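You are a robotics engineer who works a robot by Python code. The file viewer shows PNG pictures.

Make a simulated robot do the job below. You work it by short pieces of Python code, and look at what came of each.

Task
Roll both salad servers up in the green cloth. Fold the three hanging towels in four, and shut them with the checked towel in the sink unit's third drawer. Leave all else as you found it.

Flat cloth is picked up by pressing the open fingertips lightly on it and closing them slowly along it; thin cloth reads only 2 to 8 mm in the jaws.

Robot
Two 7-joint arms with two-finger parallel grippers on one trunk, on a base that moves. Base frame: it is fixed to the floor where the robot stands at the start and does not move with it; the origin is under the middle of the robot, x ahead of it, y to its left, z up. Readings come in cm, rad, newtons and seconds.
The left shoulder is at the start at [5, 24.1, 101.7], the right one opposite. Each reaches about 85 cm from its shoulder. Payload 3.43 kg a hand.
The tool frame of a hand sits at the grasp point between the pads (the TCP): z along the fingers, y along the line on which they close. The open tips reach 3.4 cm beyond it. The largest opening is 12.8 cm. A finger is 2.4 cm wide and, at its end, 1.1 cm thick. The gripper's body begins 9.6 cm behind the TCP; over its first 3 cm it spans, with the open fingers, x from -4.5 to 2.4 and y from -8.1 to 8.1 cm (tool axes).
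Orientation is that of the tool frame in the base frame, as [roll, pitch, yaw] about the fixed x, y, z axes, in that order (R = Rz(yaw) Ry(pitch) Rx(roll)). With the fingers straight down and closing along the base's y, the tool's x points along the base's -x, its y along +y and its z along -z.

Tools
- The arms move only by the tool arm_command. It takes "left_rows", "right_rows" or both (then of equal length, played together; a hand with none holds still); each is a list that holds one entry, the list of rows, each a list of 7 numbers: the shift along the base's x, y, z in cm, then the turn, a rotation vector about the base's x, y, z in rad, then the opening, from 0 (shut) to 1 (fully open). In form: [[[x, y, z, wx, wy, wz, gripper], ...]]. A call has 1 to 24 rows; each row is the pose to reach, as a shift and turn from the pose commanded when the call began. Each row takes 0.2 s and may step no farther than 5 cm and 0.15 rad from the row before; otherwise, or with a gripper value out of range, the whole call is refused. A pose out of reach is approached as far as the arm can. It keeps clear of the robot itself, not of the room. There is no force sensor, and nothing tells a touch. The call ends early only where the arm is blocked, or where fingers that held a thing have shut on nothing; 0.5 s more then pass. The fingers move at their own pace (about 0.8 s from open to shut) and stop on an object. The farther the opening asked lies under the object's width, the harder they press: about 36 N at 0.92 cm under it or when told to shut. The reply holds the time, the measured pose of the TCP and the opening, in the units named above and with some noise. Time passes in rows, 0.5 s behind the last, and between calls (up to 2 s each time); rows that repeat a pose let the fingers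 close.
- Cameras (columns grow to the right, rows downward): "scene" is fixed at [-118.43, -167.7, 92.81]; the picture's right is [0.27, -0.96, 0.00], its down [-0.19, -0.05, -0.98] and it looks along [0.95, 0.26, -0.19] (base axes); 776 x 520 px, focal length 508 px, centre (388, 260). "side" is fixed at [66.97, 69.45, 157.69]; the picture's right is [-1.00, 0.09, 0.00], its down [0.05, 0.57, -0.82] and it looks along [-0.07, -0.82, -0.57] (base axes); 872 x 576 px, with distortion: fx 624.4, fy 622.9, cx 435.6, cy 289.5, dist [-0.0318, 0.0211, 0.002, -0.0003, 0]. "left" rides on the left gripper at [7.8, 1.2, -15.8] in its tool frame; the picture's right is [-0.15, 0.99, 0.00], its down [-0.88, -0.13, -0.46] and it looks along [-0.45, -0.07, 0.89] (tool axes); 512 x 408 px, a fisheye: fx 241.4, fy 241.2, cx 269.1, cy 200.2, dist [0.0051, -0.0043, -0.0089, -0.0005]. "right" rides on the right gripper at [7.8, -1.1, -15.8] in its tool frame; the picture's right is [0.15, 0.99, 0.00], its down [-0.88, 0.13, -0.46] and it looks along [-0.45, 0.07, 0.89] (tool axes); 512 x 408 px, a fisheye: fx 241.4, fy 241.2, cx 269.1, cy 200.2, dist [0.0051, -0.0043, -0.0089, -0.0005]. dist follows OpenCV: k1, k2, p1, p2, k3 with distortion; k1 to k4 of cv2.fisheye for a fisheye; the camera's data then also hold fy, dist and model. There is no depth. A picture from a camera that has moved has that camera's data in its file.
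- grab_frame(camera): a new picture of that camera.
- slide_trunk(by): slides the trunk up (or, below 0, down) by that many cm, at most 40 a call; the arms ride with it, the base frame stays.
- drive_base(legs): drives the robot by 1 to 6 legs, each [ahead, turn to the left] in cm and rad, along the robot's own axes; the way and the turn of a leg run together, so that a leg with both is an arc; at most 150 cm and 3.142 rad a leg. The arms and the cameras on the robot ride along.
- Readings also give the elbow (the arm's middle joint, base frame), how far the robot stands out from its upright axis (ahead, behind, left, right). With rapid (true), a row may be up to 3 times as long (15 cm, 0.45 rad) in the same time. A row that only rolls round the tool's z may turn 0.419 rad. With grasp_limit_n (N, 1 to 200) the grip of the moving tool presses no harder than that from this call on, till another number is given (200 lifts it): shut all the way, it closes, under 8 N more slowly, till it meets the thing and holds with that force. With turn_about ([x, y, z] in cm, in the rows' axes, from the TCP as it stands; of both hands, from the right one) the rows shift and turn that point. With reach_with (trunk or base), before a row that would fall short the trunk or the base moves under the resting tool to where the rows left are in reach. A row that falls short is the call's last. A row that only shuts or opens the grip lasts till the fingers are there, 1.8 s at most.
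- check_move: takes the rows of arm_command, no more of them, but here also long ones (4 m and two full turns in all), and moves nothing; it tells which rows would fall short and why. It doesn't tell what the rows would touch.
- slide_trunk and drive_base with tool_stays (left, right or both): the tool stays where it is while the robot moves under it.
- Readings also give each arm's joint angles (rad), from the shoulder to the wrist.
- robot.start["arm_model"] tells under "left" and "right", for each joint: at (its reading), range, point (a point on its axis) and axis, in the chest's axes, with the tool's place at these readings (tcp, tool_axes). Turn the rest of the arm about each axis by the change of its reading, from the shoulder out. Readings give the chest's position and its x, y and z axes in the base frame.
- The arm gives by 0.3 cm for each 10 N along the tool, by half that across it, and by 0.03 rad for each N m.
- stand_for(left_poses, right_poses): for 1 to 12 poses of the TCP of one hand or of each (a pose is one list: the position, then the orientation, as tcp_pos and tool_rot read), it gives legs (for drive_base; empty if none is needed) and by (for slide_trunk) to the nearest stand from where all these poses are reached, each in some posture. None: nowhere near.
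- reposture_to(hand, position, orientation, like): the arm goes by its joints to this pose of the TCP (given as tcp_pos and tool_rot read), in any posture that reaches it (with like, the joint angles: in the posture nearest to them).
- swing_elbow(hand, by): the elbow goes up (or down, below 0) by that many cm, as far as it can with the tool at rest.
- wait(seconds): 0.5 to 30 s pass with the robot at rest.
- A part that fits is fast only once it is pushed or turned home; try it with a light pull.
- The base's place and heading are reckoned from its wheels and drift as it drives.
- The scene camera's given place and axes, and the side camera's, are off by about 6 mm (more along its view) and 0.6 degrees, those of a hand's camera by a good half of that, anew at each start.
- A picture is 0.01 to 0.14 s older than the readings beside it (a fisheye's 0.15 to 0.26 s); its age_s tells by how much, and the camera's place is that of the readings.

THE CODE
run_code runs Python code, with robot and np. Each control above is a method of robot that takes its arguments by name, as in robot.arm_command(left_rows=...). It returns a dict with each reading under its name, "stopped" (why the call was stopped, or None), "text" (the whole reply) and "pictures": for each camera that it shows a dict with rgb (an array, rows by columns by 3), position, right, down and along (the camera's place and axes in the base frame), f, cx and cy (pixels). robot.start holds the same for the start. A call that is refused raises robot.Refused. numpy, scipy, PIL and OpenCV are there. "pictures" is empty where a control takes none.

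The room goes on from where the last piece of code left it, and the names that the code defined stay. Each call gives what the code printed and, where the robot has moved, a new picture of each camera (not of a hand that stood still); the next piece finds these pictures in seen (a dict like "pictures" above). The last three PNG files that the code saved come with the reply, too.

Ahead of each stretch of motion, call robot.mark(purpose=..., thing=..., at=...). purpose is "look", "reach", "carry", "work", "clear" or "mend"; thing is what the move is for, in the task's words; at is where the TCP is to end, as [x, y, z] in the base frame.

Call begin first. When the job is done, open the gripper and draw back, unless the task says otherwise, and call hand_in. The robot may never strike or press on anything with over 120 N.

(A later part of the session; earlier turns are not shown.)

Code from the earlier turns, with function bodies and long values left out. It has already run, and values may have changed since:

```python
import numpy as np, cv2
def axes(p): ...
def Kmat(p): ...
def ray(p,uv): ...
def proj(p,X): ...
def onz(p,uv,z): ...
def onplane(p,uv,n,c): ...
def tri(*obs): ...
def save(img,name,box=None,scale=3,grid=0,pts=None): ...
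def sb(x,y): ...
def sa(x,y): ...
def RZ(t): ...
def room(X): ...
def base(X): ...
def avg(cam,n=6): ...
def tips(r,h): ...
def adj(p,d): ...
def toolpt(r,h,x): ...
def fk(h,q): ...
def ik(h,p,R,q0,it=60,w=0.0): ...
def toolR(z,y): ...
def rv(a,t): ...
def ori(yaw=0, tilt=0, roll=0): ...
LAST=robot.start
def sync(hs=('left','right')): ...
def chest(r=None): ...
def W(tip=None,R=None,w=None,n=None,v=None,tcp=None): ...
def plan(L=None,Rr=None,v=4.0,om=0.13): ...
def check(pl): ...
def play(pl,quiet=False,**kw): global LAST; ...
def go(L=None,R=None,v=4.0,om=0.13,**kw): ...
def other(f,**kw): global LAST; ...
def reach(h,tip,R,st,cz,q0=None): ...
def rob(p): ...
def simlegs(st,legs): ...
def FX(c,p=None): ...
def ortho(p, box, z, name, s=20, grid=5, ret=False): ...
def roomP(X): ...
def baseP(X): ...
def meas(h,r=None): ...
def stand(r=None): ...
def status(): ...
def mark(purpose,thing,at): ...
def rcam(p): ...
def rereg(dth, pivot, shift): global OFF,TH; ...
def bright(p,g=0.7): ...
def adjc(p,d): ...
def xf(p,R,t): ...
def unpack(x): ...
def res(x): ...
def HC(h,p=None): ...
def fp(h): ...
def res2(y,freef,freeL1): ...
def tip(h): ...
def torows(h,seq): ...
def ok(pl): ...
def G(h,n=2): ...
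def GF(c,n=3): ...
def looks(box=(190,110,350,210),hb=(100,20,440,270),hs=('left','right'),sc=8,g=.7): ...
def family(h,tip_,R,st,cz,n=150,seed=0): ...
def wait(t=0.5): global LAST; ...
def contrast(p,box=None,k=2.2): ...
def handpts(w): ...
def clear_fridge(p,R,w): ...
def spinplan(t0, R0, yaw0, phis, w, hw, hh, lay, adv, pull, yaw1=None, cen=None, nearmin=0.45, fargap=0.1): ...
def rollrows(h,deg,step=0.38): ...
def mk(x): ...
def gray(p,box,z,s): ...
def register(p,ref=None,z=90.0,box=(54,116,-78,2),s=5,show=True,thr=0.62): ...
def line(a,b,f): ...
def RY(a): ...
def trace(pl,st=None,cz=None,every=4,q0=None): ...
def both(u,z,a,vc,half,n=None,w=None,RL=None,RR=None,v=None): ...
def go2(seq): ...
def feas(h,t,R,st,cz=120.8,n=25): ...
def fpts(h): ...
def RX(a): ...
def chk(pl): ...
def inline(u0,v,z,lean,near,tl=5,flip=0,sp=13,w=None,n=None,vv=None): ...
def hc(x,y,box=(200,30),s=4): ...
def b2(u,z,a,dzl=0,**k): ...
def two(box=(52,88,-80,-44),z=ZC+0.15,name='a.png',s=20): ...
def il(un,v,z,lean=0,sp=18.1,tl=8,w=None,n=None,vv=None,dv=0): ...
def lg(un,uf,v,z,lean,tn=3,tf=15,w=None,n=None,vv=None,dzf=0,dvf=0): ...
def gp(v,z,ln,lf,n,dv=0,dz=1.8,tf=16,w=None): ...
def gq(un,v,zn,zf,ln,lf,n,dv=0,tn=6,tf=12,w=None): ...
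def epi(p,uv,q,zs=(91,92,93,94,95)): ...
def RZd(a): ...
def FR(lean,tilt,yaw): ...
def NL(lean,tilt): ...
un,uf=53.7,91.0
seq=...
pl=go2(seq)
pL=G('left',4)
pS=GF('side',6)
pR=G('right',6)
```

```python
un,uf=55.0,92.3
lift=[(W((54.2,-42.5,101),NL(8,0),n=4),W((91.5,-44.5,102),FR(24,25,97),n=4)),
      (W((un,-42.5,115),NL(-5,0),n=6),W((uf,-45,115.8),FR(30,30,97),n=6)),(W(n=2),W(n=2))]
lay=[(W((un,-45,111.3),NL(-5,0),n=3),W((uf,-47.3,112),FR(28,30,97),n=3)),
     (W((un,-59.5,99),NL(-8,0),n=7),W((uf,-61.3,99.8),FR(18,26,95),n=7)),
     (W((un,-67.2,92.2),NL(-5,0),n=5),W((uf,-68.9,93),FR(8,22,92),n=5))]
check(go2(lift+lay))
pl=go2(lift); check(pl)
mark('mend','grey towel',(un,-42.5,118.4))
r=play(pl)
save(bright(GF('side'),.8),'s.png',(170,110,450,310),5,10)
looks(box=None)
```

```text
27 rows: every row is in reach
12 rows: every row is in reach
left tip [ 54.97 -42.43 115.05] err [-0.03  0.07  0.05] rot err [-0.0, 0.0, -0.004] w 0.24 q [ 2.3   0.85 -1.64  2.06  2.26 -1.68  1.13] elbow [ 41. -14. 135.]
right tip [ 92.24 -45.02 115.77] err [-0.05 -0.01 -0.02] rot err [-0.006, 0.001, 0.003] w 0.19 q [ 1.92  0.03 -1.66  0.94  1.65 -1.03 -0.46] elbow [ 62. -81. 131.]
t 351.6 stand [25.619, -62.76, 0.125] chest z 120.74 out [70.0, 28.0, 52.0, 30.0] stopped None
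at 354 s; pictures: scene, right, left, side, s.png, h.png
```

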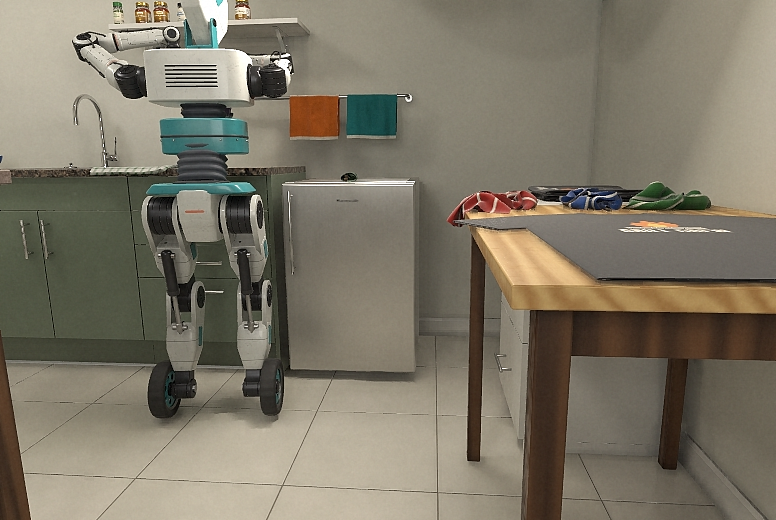

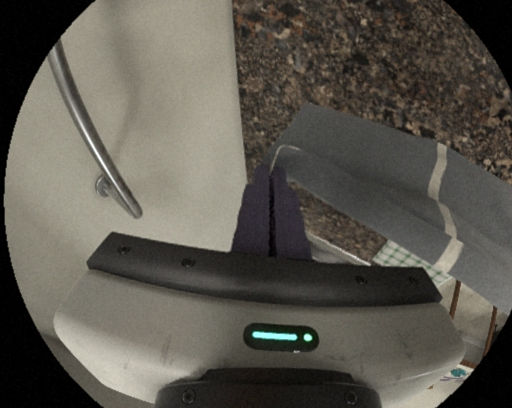

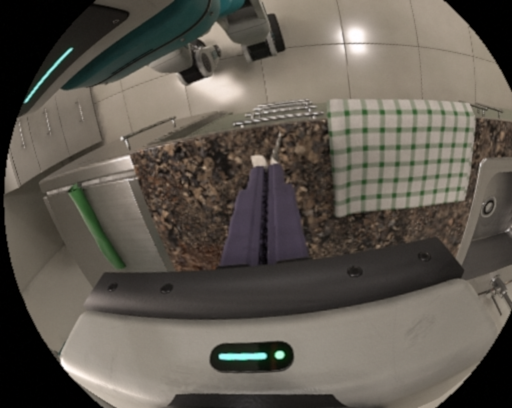

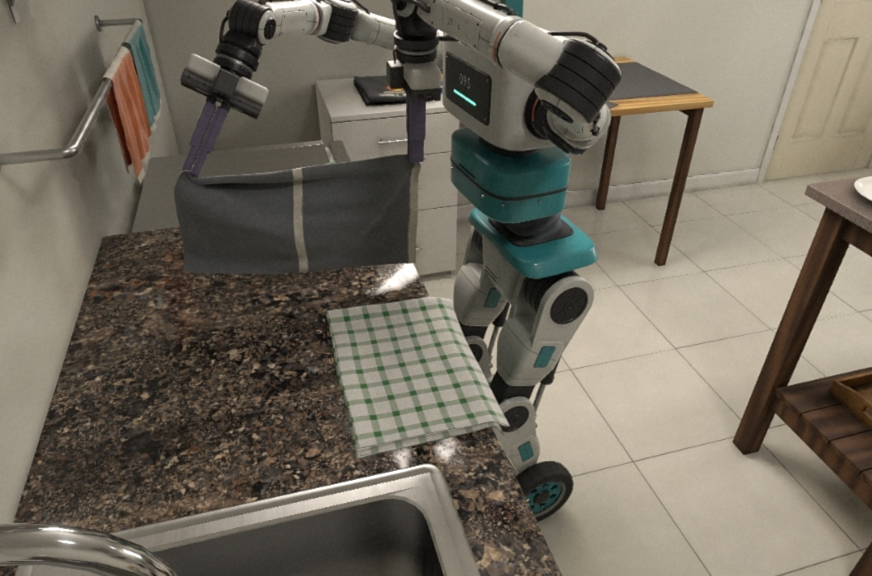

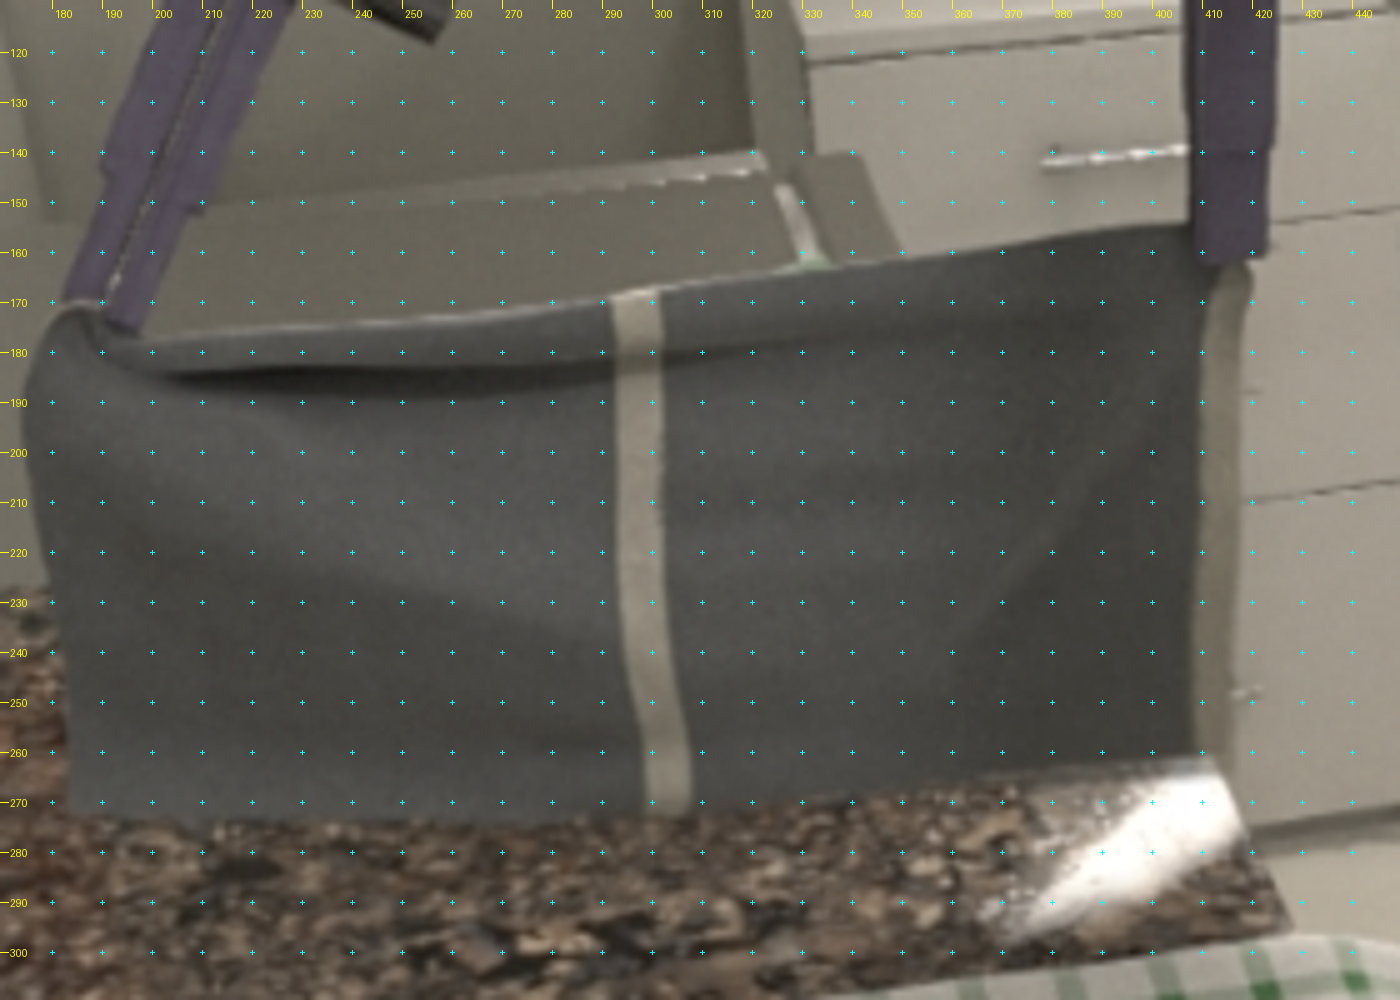

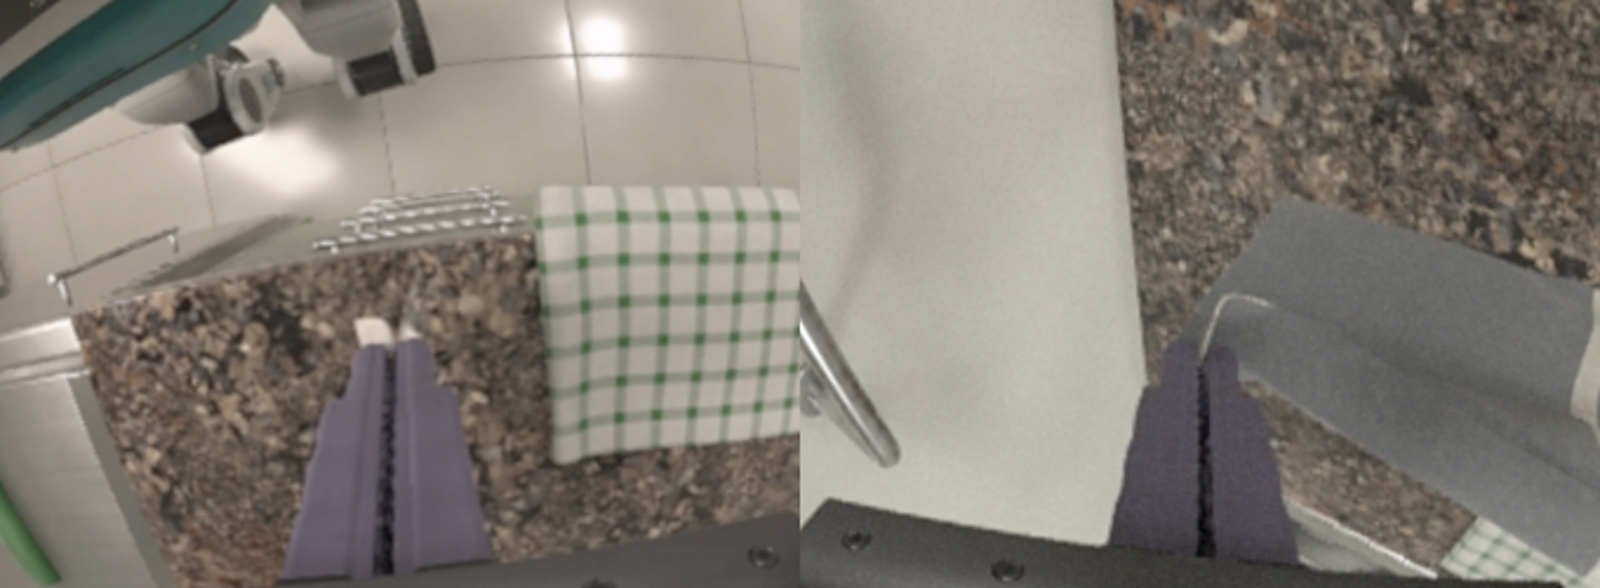

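```python
pS=GF('side',4); pL=G('left',4); pR=G('right',4)
save(bright(pS,.6),'s.png',(170,230,430,300),6,10)
save(bright(pR,.6),'r.png',(240,80,512,280),5,10)
```

```text
at 354 s; pictures: s.png, r.png
```

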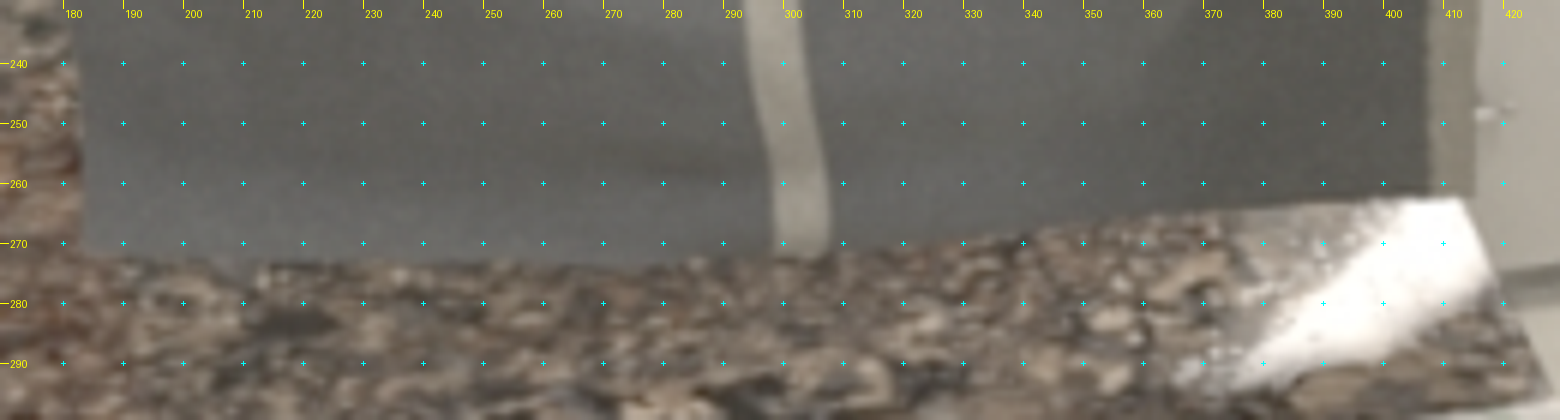

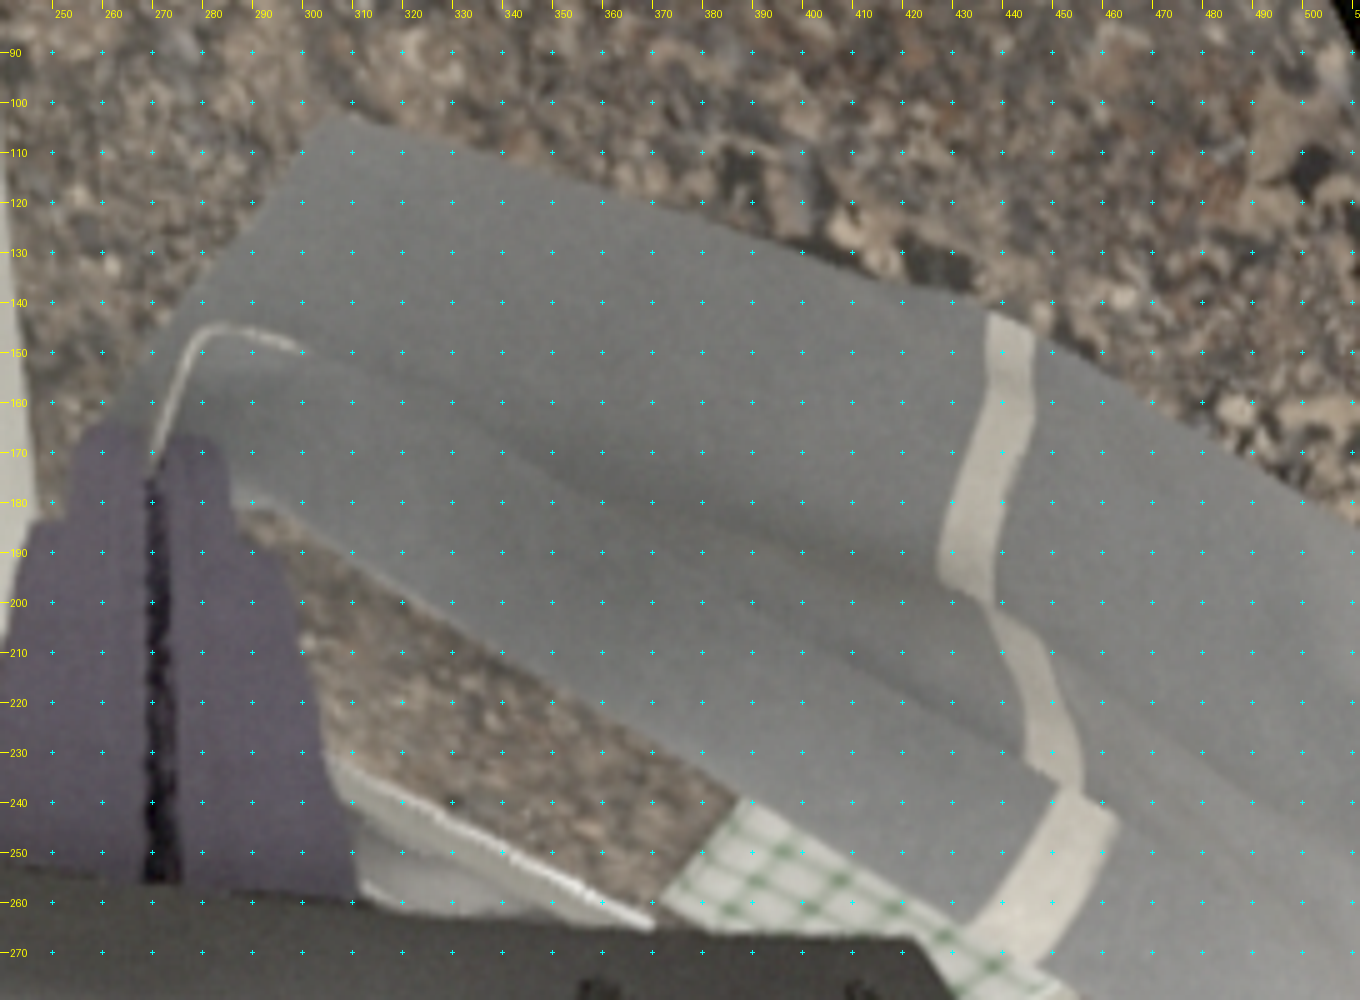

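```python
print('far',tri((pS,(183,271)),(pR,(307,101.5))),'stripe',tri((pS,(303,272)),(pR,(442,143.5))))
un,uf=55.0,92.3
lay=[(W((un,-44.5,112),NL(-5,0),n=3),W((uf,-46.8,112.6),FR(28,30,97),n=3)),
     (W((un,-59.5,99),NL(-8,0),n=7),W((uf,-61.3,99.8),FR(18,26,95),n=7)),
     (W((un,-67.2,92.4),NL(-3,0),n=5),W((uf,-68.7,93.2),FR(6,22,92),n=5)),(W(n=1),W(n=1))]
pl=go2(lay); check(pl)
mark('mend','grey towel',(un,-67.2,95.8))
r=play(pl)
pS=GF('side',4); pL=G('left',4); pR=G('right',4)
ortho(pS,(46,102,-78,-38),91.2,'s.png',s=18)
ortho(pL,(46,76,-78,-38),91.2,'a.png',s=25)
ortho(pR,(66,102,-78,-38),91.2,'b.png',s=25)
```

```text
far (array([ 96.7 , -43.27,  98.74]), [0.07, 0.07]) stripe (array([ 76.36, -43.38,  94.84]), [0.09, 0.09])
16 rows: every row is in reach
left tip [ 54.98 -67.19  92.39] err [-0.02  0.01 -0.02] rot err [-0.002, 0.0, -0.002] w 0.24 q [ 1.93 -0.06 -1.89  1.88  1.83 -1.09  1.7 ] elbow [ 57. -38. 131.]
right tip [ 92.22 -68.77  93.12] err [-0.09 -0.05 -0.09] rot err [-0.007, -0.003, 0.002] w 0.19 q [ 1.75  0.43 -1.97  1.31  1.52 -1.02 -0.53] elbow [ 63. -94. 125.]
t 357.8 stand [25.619, -62.76, 0.125] chest z 120.86 out [67.0, 28.0, 30.0, 43.0] stopped None
at 358 s; pictures: scene, right, left, side, s.png, a.png, b.png
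```

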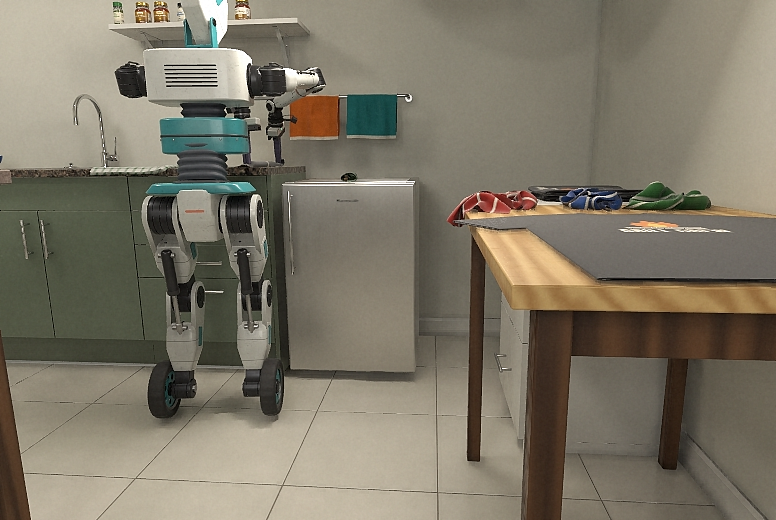

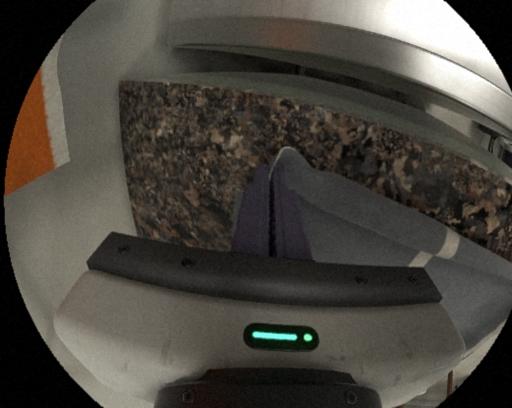

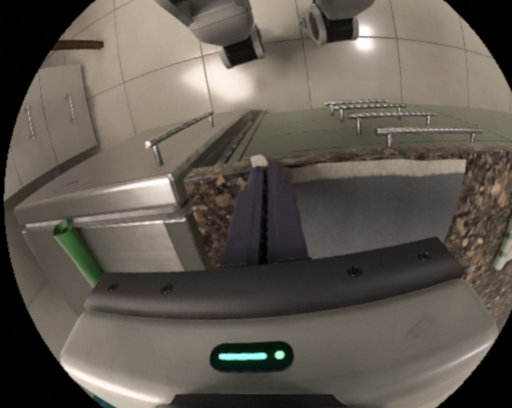

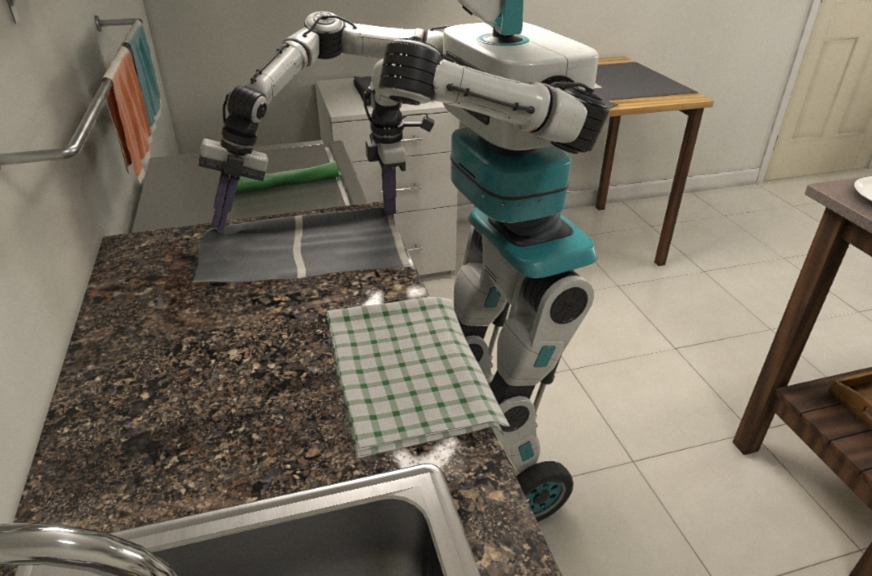

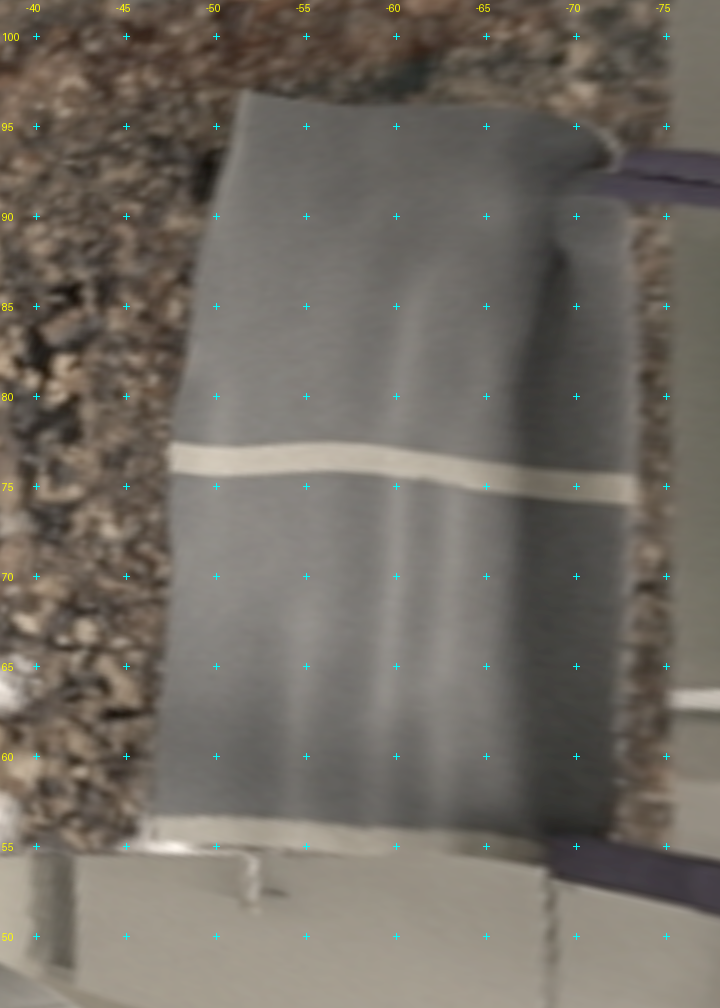

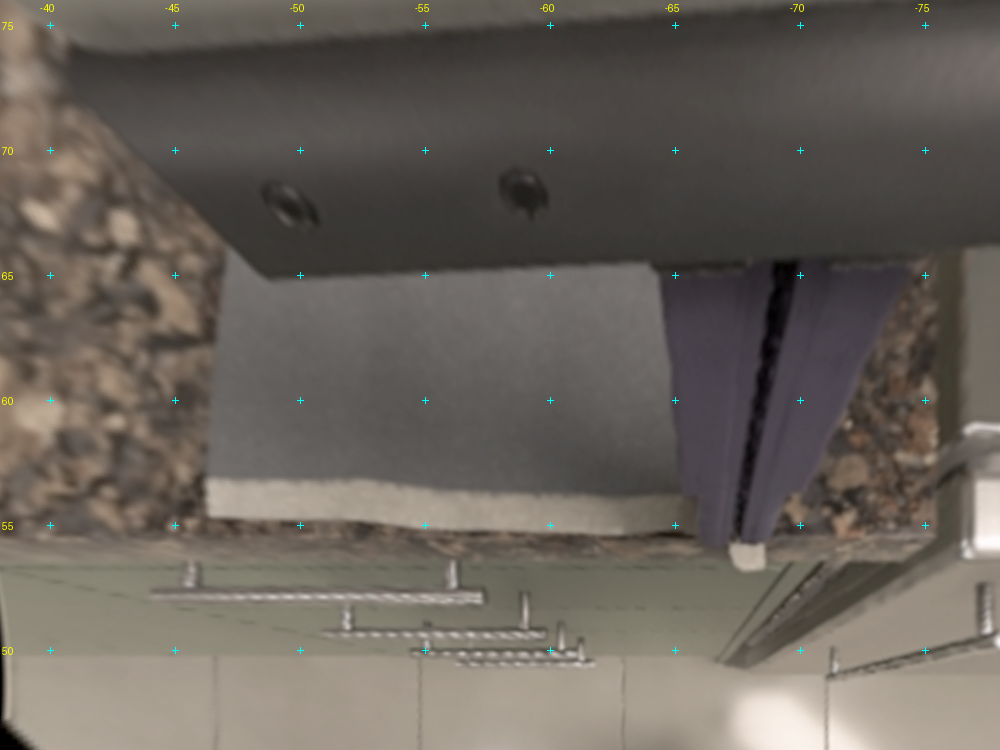

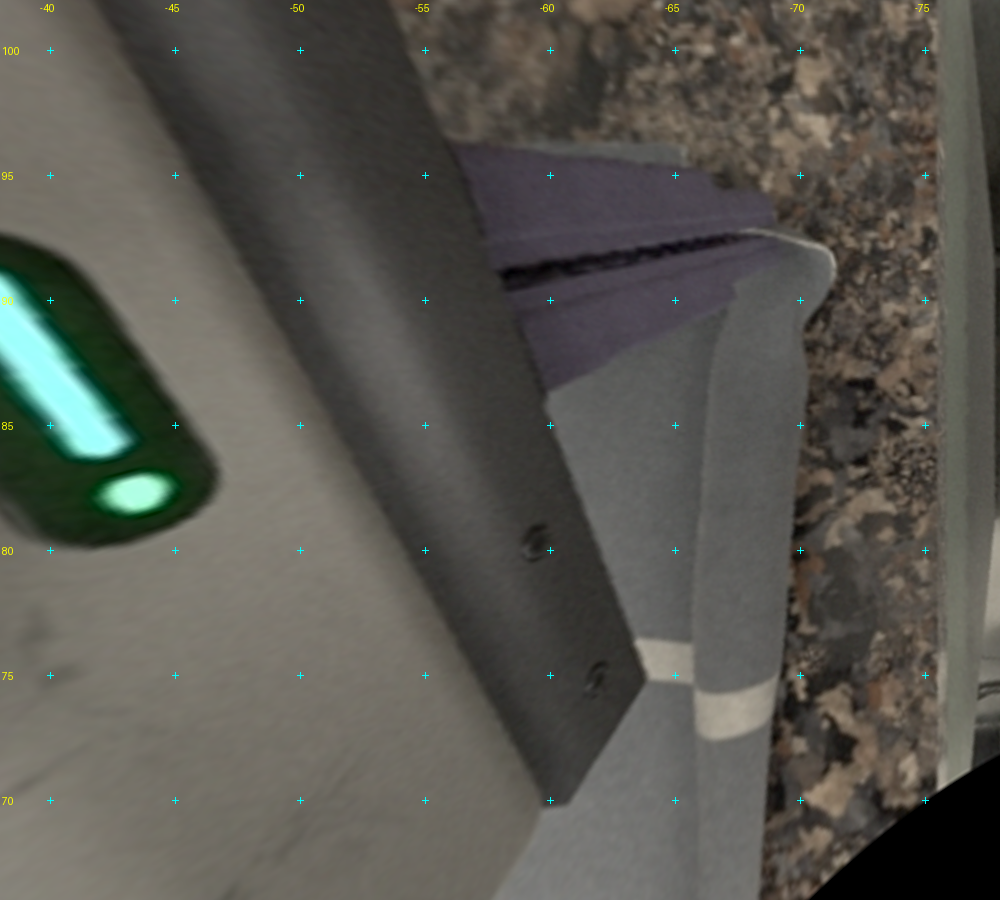

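```python
seq=[(W((55.2,-67.6,91.7),NL(0,0),n=2),W((92.3,-69.2,92.4),FR(3,20,92),n=2)),
     (W((55.2,-69.2,91.7),w=3.6,n=4),W((93.4,-69.8,92.6),w=2.6,n=4)),
     (W((55.5,-68.5,96.5),n=3),W((93.5,-69,97.5),FR(3,22,80),n=3)),
     (W((56.8,-59.5,96),ori(0,2),w=3.8,n=10),W((93,-62,96.5),ori(0,22),w=3.8,n=10)),(W(n=1),W(n=1))]
pl=go2(seq); check(pl)
pl2=go2(seq+[(W((56.8,-59.5,90.8),n=3),W((93.8,-62,91.2),ori(0,22),n=3))]); check(pl2)
mark('mend','grey towel',(56.8,-59.5,99.4))
r=play(pl)
pS=GF('side',4); pL=G('left',4); pR=G('right',4)
ortho(pS,(46,102,-78,-38),91.2,'s.png',s=18)
ortho(pL,(46,76,-78,-38),91.15,'a.png',s=25)
ortho(pR,(66,102,-78,-38),91.15,'b.png',s=25)
```

```text
21 rows: every row is in reach
24 rows: every row is in reach
left tip [ 56.72 -59.47  95.98] err [-0.08  0.04 -0.02] rot err [-0.004, -0.002, -0.004] w 3.86 q [ 2.01  0.17 -1.88  2.03  1.84 -1.19  1.62] elbow [ 55. -31. 134.]
right tip [ 92.98 -62.02  96.46] err [-0.01 -0.03 -0.03] rot err [0.003, 0.004, -0.0] w 3.7 q [ 1.77  0.15 -1.93  1.04  1.58 -1.18  1.04] elbow [ 64. -85. 126.]
t 362.4 stand [25.619, -62.76, 0.125] chest z 120.79 out [68.0, 28.0, 34.0, 34.0] stopped None
at 362 s; pictures: scene, right, left, side, s.png, a.png, b.png
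```

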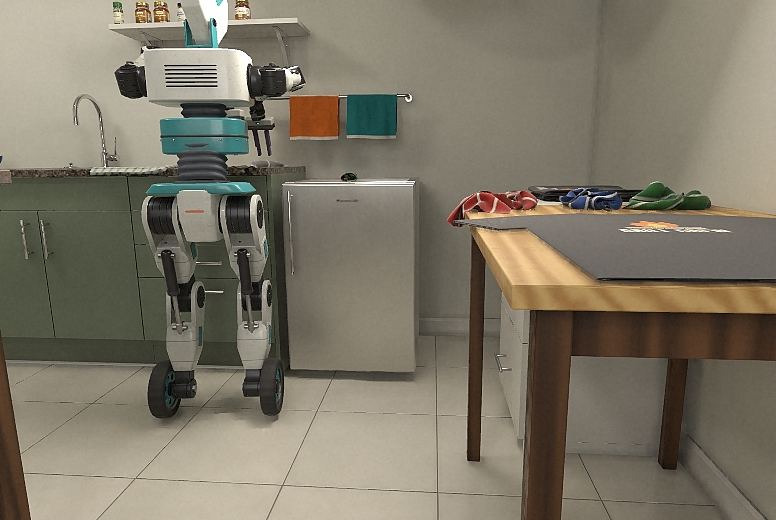

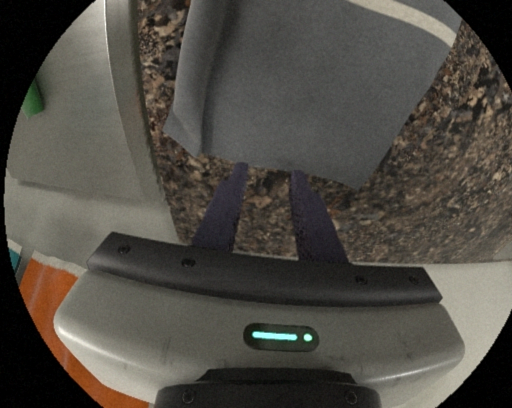

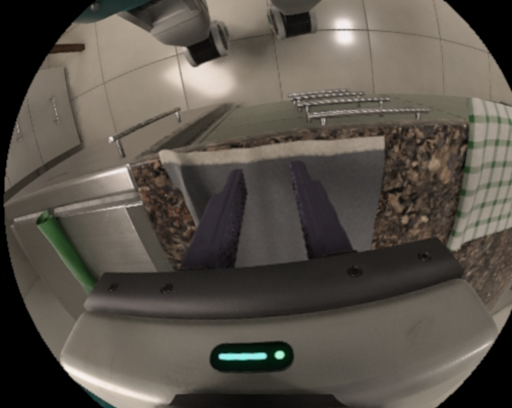

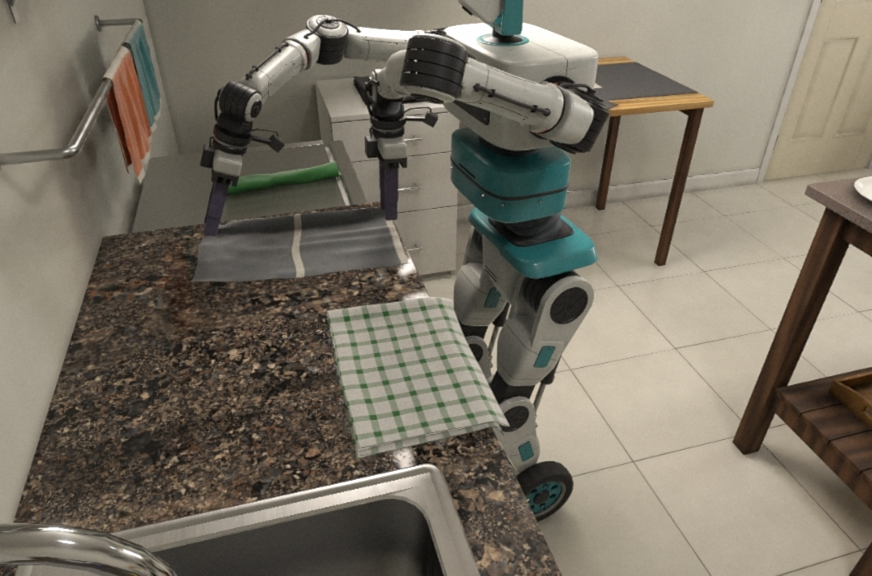

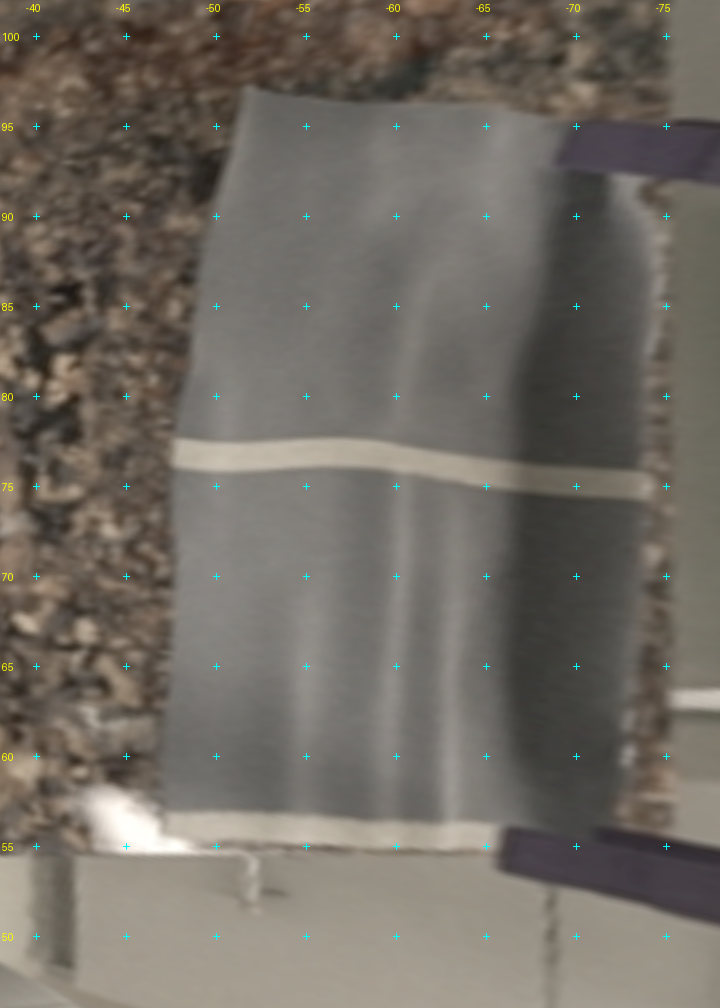

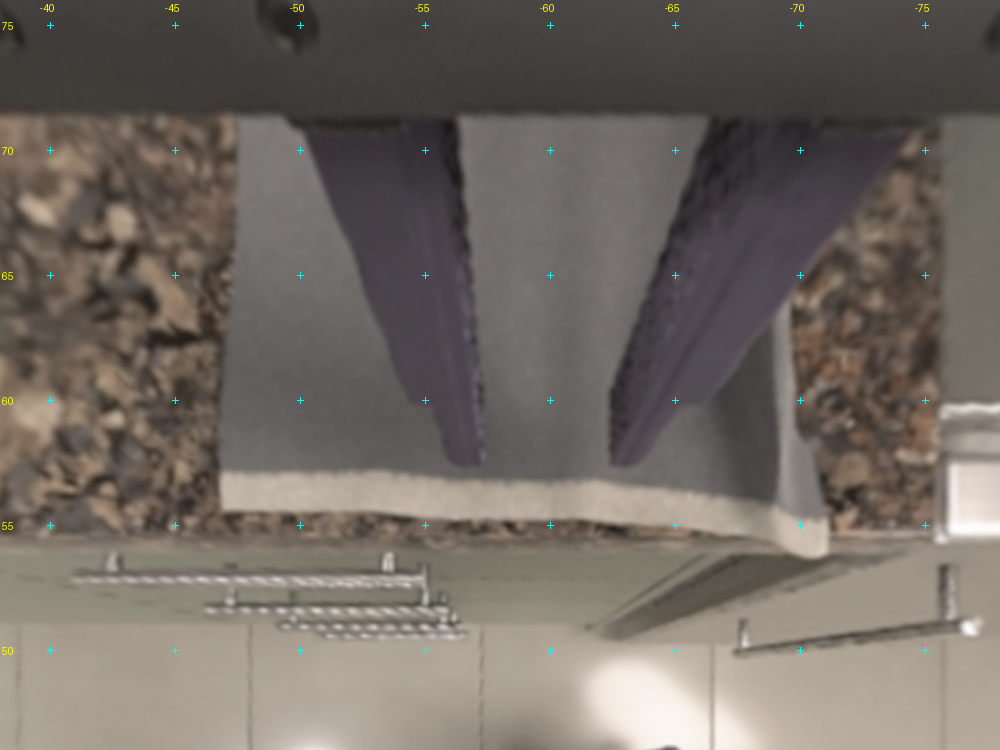

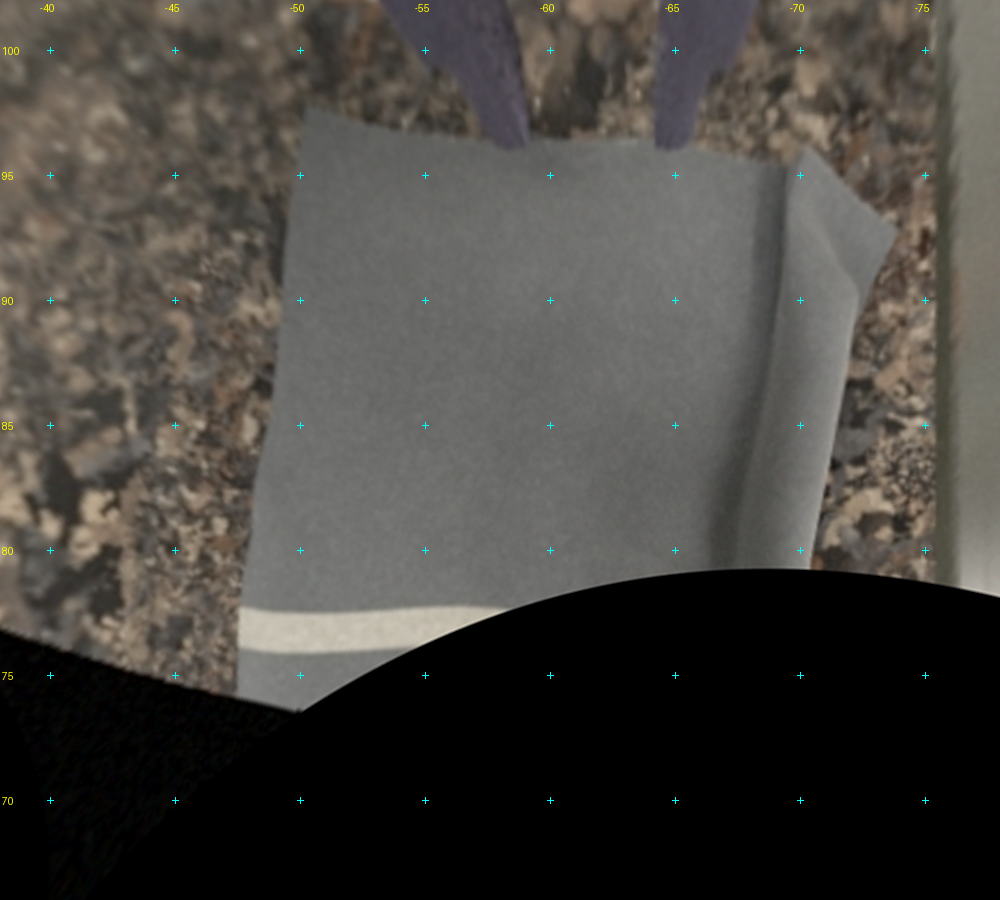

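```python
tf=19
RN=ori(-3,2); RF=ori(-6,tf)
zn=91.13+1.2*np.sin(np.radians(2))-0.3; zf=91.13+1.2*np.sin(np.radians(tf))-0.3
seq=[(W((56.9,-59.6,zn+1.1),RN,n=3),W((95.0,-62.8,zf+1.1),RF,n=3)),(W((56.9,-59.6,zn),n=2),W((95.0,-62.8,zf),n=2)),(W(n=1),W(n=1))]
pl=go2(seq); check(pl)
mark('reach','grey towel',(56.9,-59.6,94.3))
r=play(pl)
```

```text
6 rows: every row is in reach
left tip [ 56.88 -59.62  91.19] err [-0.03 -0.02  0.32] rot err [-0.002, -0.002, 0.002] w 3.74 q [ 1.93  0.13 -1.97  2.02  1.73 -1.11  1.62] elbow [ 56. -32. 131.]
right tip [ 95.01 -62.8   91.52] err [ 0.01 -0.    0.29] rot err [-0.001, -0.001, 0.002] w 3.7 q [ 1.63  0.04 -1.92  0.74  1.59 -1.18  0.97] elbow [ 64. -81. 122.]
t 364.0 stand [25.619, -62.76, 0.125] chest z 120.86 out [71.0, 28.0, 33.0, 31.0] stopped None
at 364 s; pictures: scene, right, left, side
```

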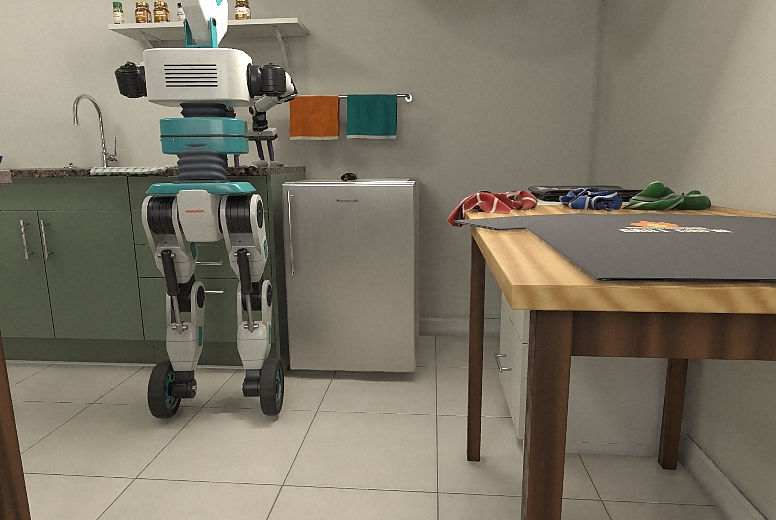

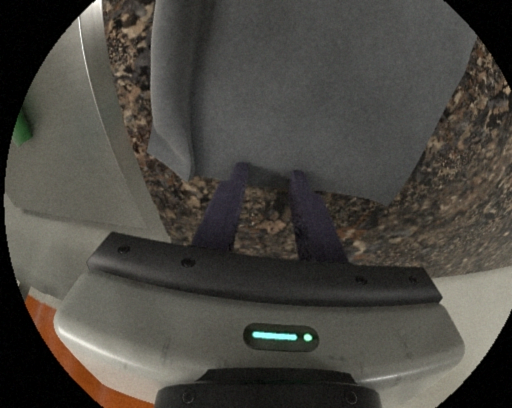

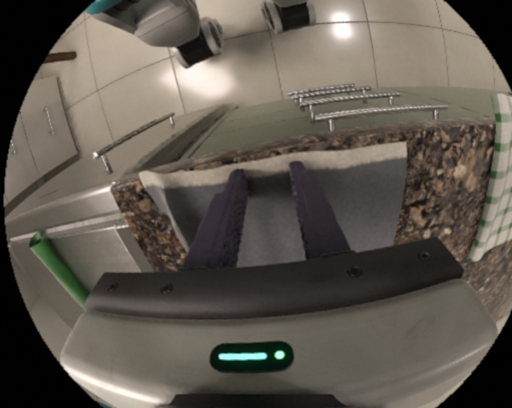

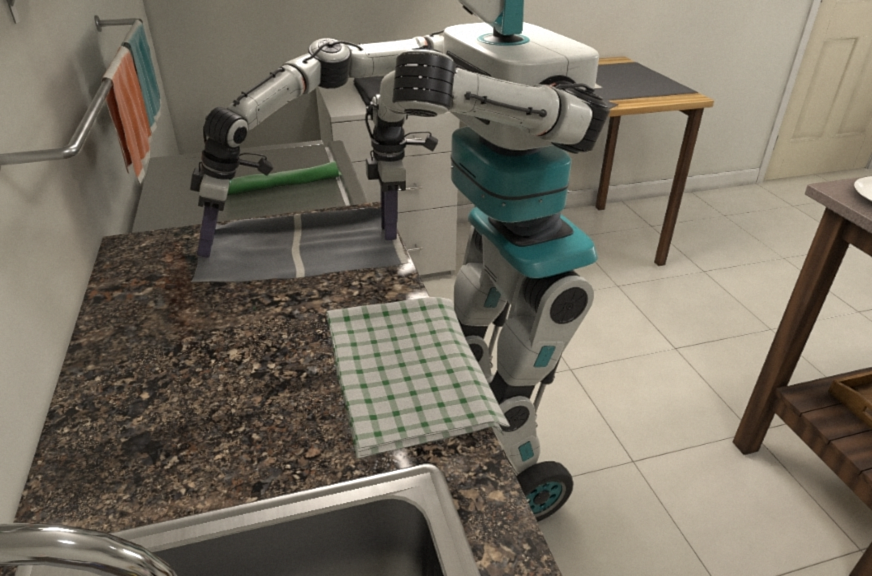

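```python
pl=go2([(W(w=0,n=8),W(w=0,n=8)),(W(n=1),W(n=1))]); r=play(pl)
if min(LAST['left opening'] if 'left opening' in LAST else 1,1)>0: pass
print([k for k in LAST.keys()])
```

```text
left tip [ 56.91 -59.66  91.19] err [ 0.   -0.05  0.32] rot err [-0.004, -0.002, 0.001] w 0.24 q [ 1.93  0.13 -1.97  2.02  1.73 -1.11  1.62] elbow [ 56. -32. 131.]
right tip [ 94.99 -62.75  91.51] err [-0.    0.04  0.29] rot err [0.002, 0.001, 0.003] w 0.24 q [ 1.63  0.04 -1.92  0.74  1.59 -1.18  0.97] elbow [ 64. -82. 122.]
t 386.2 stand [25.619, -62.76, 0.125] chest z 120.85 out [70.0, 28.0, 33.0, 31.0] stopped None
['stopped', 'text', 'time', 'left_tcp_pos', 'left_tool_rot', 'left_grip_width', 'left_joint angles', 'left_elbow', 'right_tcp_pos', 'right_tool_rot', 'right_grip_width', 'right_joint angles', 'right_elbow', "left joints allow a turn about the tool's z of", "right joints allow a turn about the tool's z of", 'trunk travel left (down, up)', 'robot x, y, heading', 'stands out', 'chest position', 'chest axes', 'pictures']
at 386 s; pictures: scene, right, left, side
```

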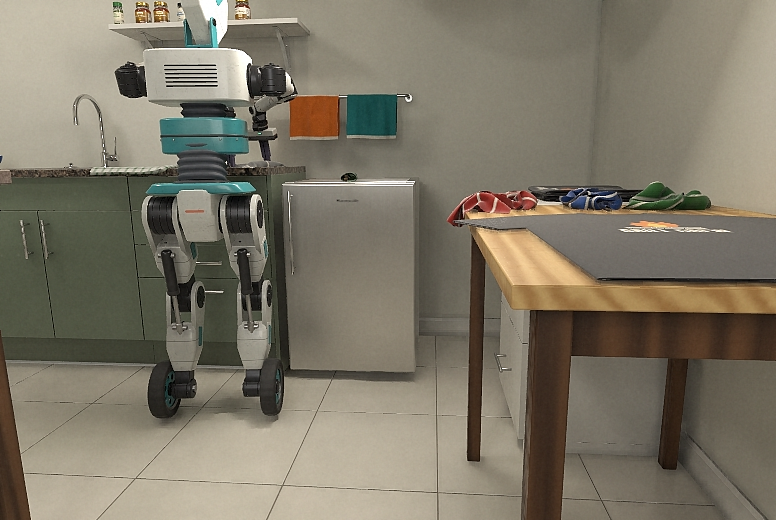

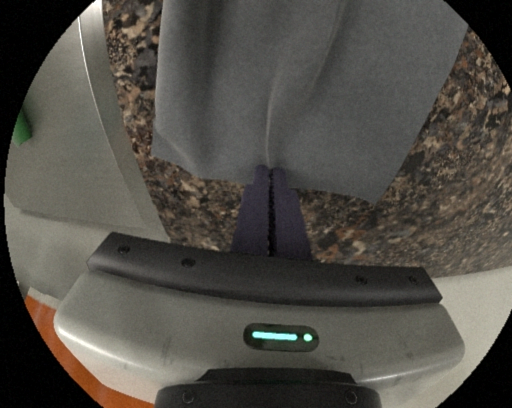

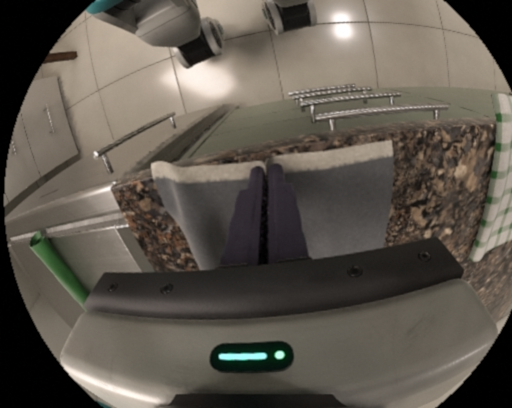

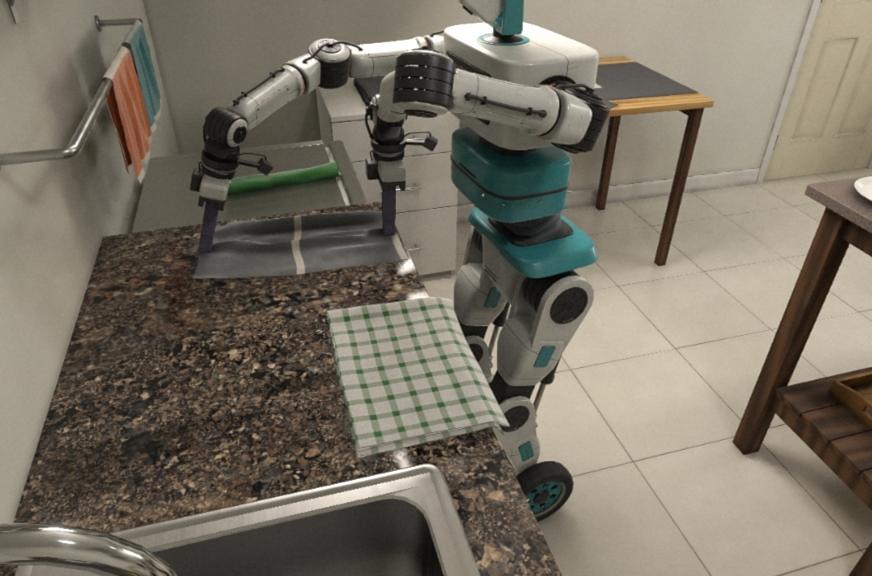

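```python
un,uf=53.8,92.1
seq=[(W((56.5,-59.3,96),ori(-3,2),n=3),W((94.7,-62,96.4),ori(-5,20),n=3)),
     (W((55,-56,104.5),ori(-1,1),n=4),W((93.3,-57,105),RX(8)@ori(-2,23),n=4)),
     (W((un,-38,105),RX(12)@ori(0,0),n=8),W((uf,-38,105.4),RX(33)@ori(0,27),n=8)),(W(n=2),W(n=2))]
lay=[(W((un,-36,103),RX(22)@ori(0,0),n=3),W((uf,-36,103.3),RX(38)@ori(0,27),n=3)),
     (W((un,-41,99),RX(30)@ori(0,0),n=4),W((uf,-41,99.3),RX(42)@ori(0,25),n=4)),
     (W((un,-47.5,93),RX(35)@ori(0,0),n=5),W((uf,-47.5,93.3),RX(45)@ori(0,22),n=5))]
check(go2(seq+lay))
pl=go2(seq); check(pl); trace(go2(seq+lay),every=6)
```

```text
29 rows: every row is in reach
17 rows: every row is in reach
left
  5 [ 55.4 -56.8 102.4] [ 2.12  0.3  -1.77  2.09  2.01 -1.31  1.53] e 0.0 elb [ 52. -28. 136.] m 0.42
  11 [ 54.2 -44.8 104.8] [ 2.21  0.61 -1.81  2.24  2.04 -1.51  1.38] e 0.0 elb [ 47. -19. 136.] m 0.28
  17 [ 53.8 -37.3 104.3] [ 2.24  0.74 -1.89  2.3   1.97 -1.63  1.31] e 0.0 elb [ 44. -16. 135.] m 0.21
  23 [ 53.8 -41.   99. ] [ 2.1   0.3  -1.98  2.21  1.89 -1.62  1.6 ] e 0.0 elb [ 53. -27. 135.] m 0.3
  28 [ 53.8 -47.5  93. ] [ 1.94 -0.04 -2.04  1.99  1.86 -1.6   1.74] e 0.0 elb [ 57. -38. 131.] m 0.36
right
  5 [ 93.6 -58.2 102.8] [ 1.82  0.09 -1.83  0.91  1.64 -1.24  1.03] e 0.0 elb [ 64. -83. 128.] m 0.49
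  11 [ 92.6 -45.1 105.2] [ 1.78 -0.04 -1.74  0.86  1.63 -1.02  1.18] e 0.0 elb [ 63. -79. 127.] m 0.36
  17 [ 92.1 -37.3 104.7] [ 1.7  -0.15 -1.71  0.76  1.6  -0.82  1.24] e 0.0 elb [ 63. -76. 125.] m 0.25
  23 [ 92.1 -41.   99.3] [ 1.59  0.07 -1.74  1.01  1.55 -0.62  1.3 ] e 0.0 elb [ 64. -82. 121.] m 0.47
  28 [ 92.1 -47.5  93.3] [ 1.45  0.27 -1.71  1.13  1.62 -0.52  1.1 ] e 0.0 elb [ 64. -89. 117.] m 0.68
at 386 s; pictures: scene, side
```

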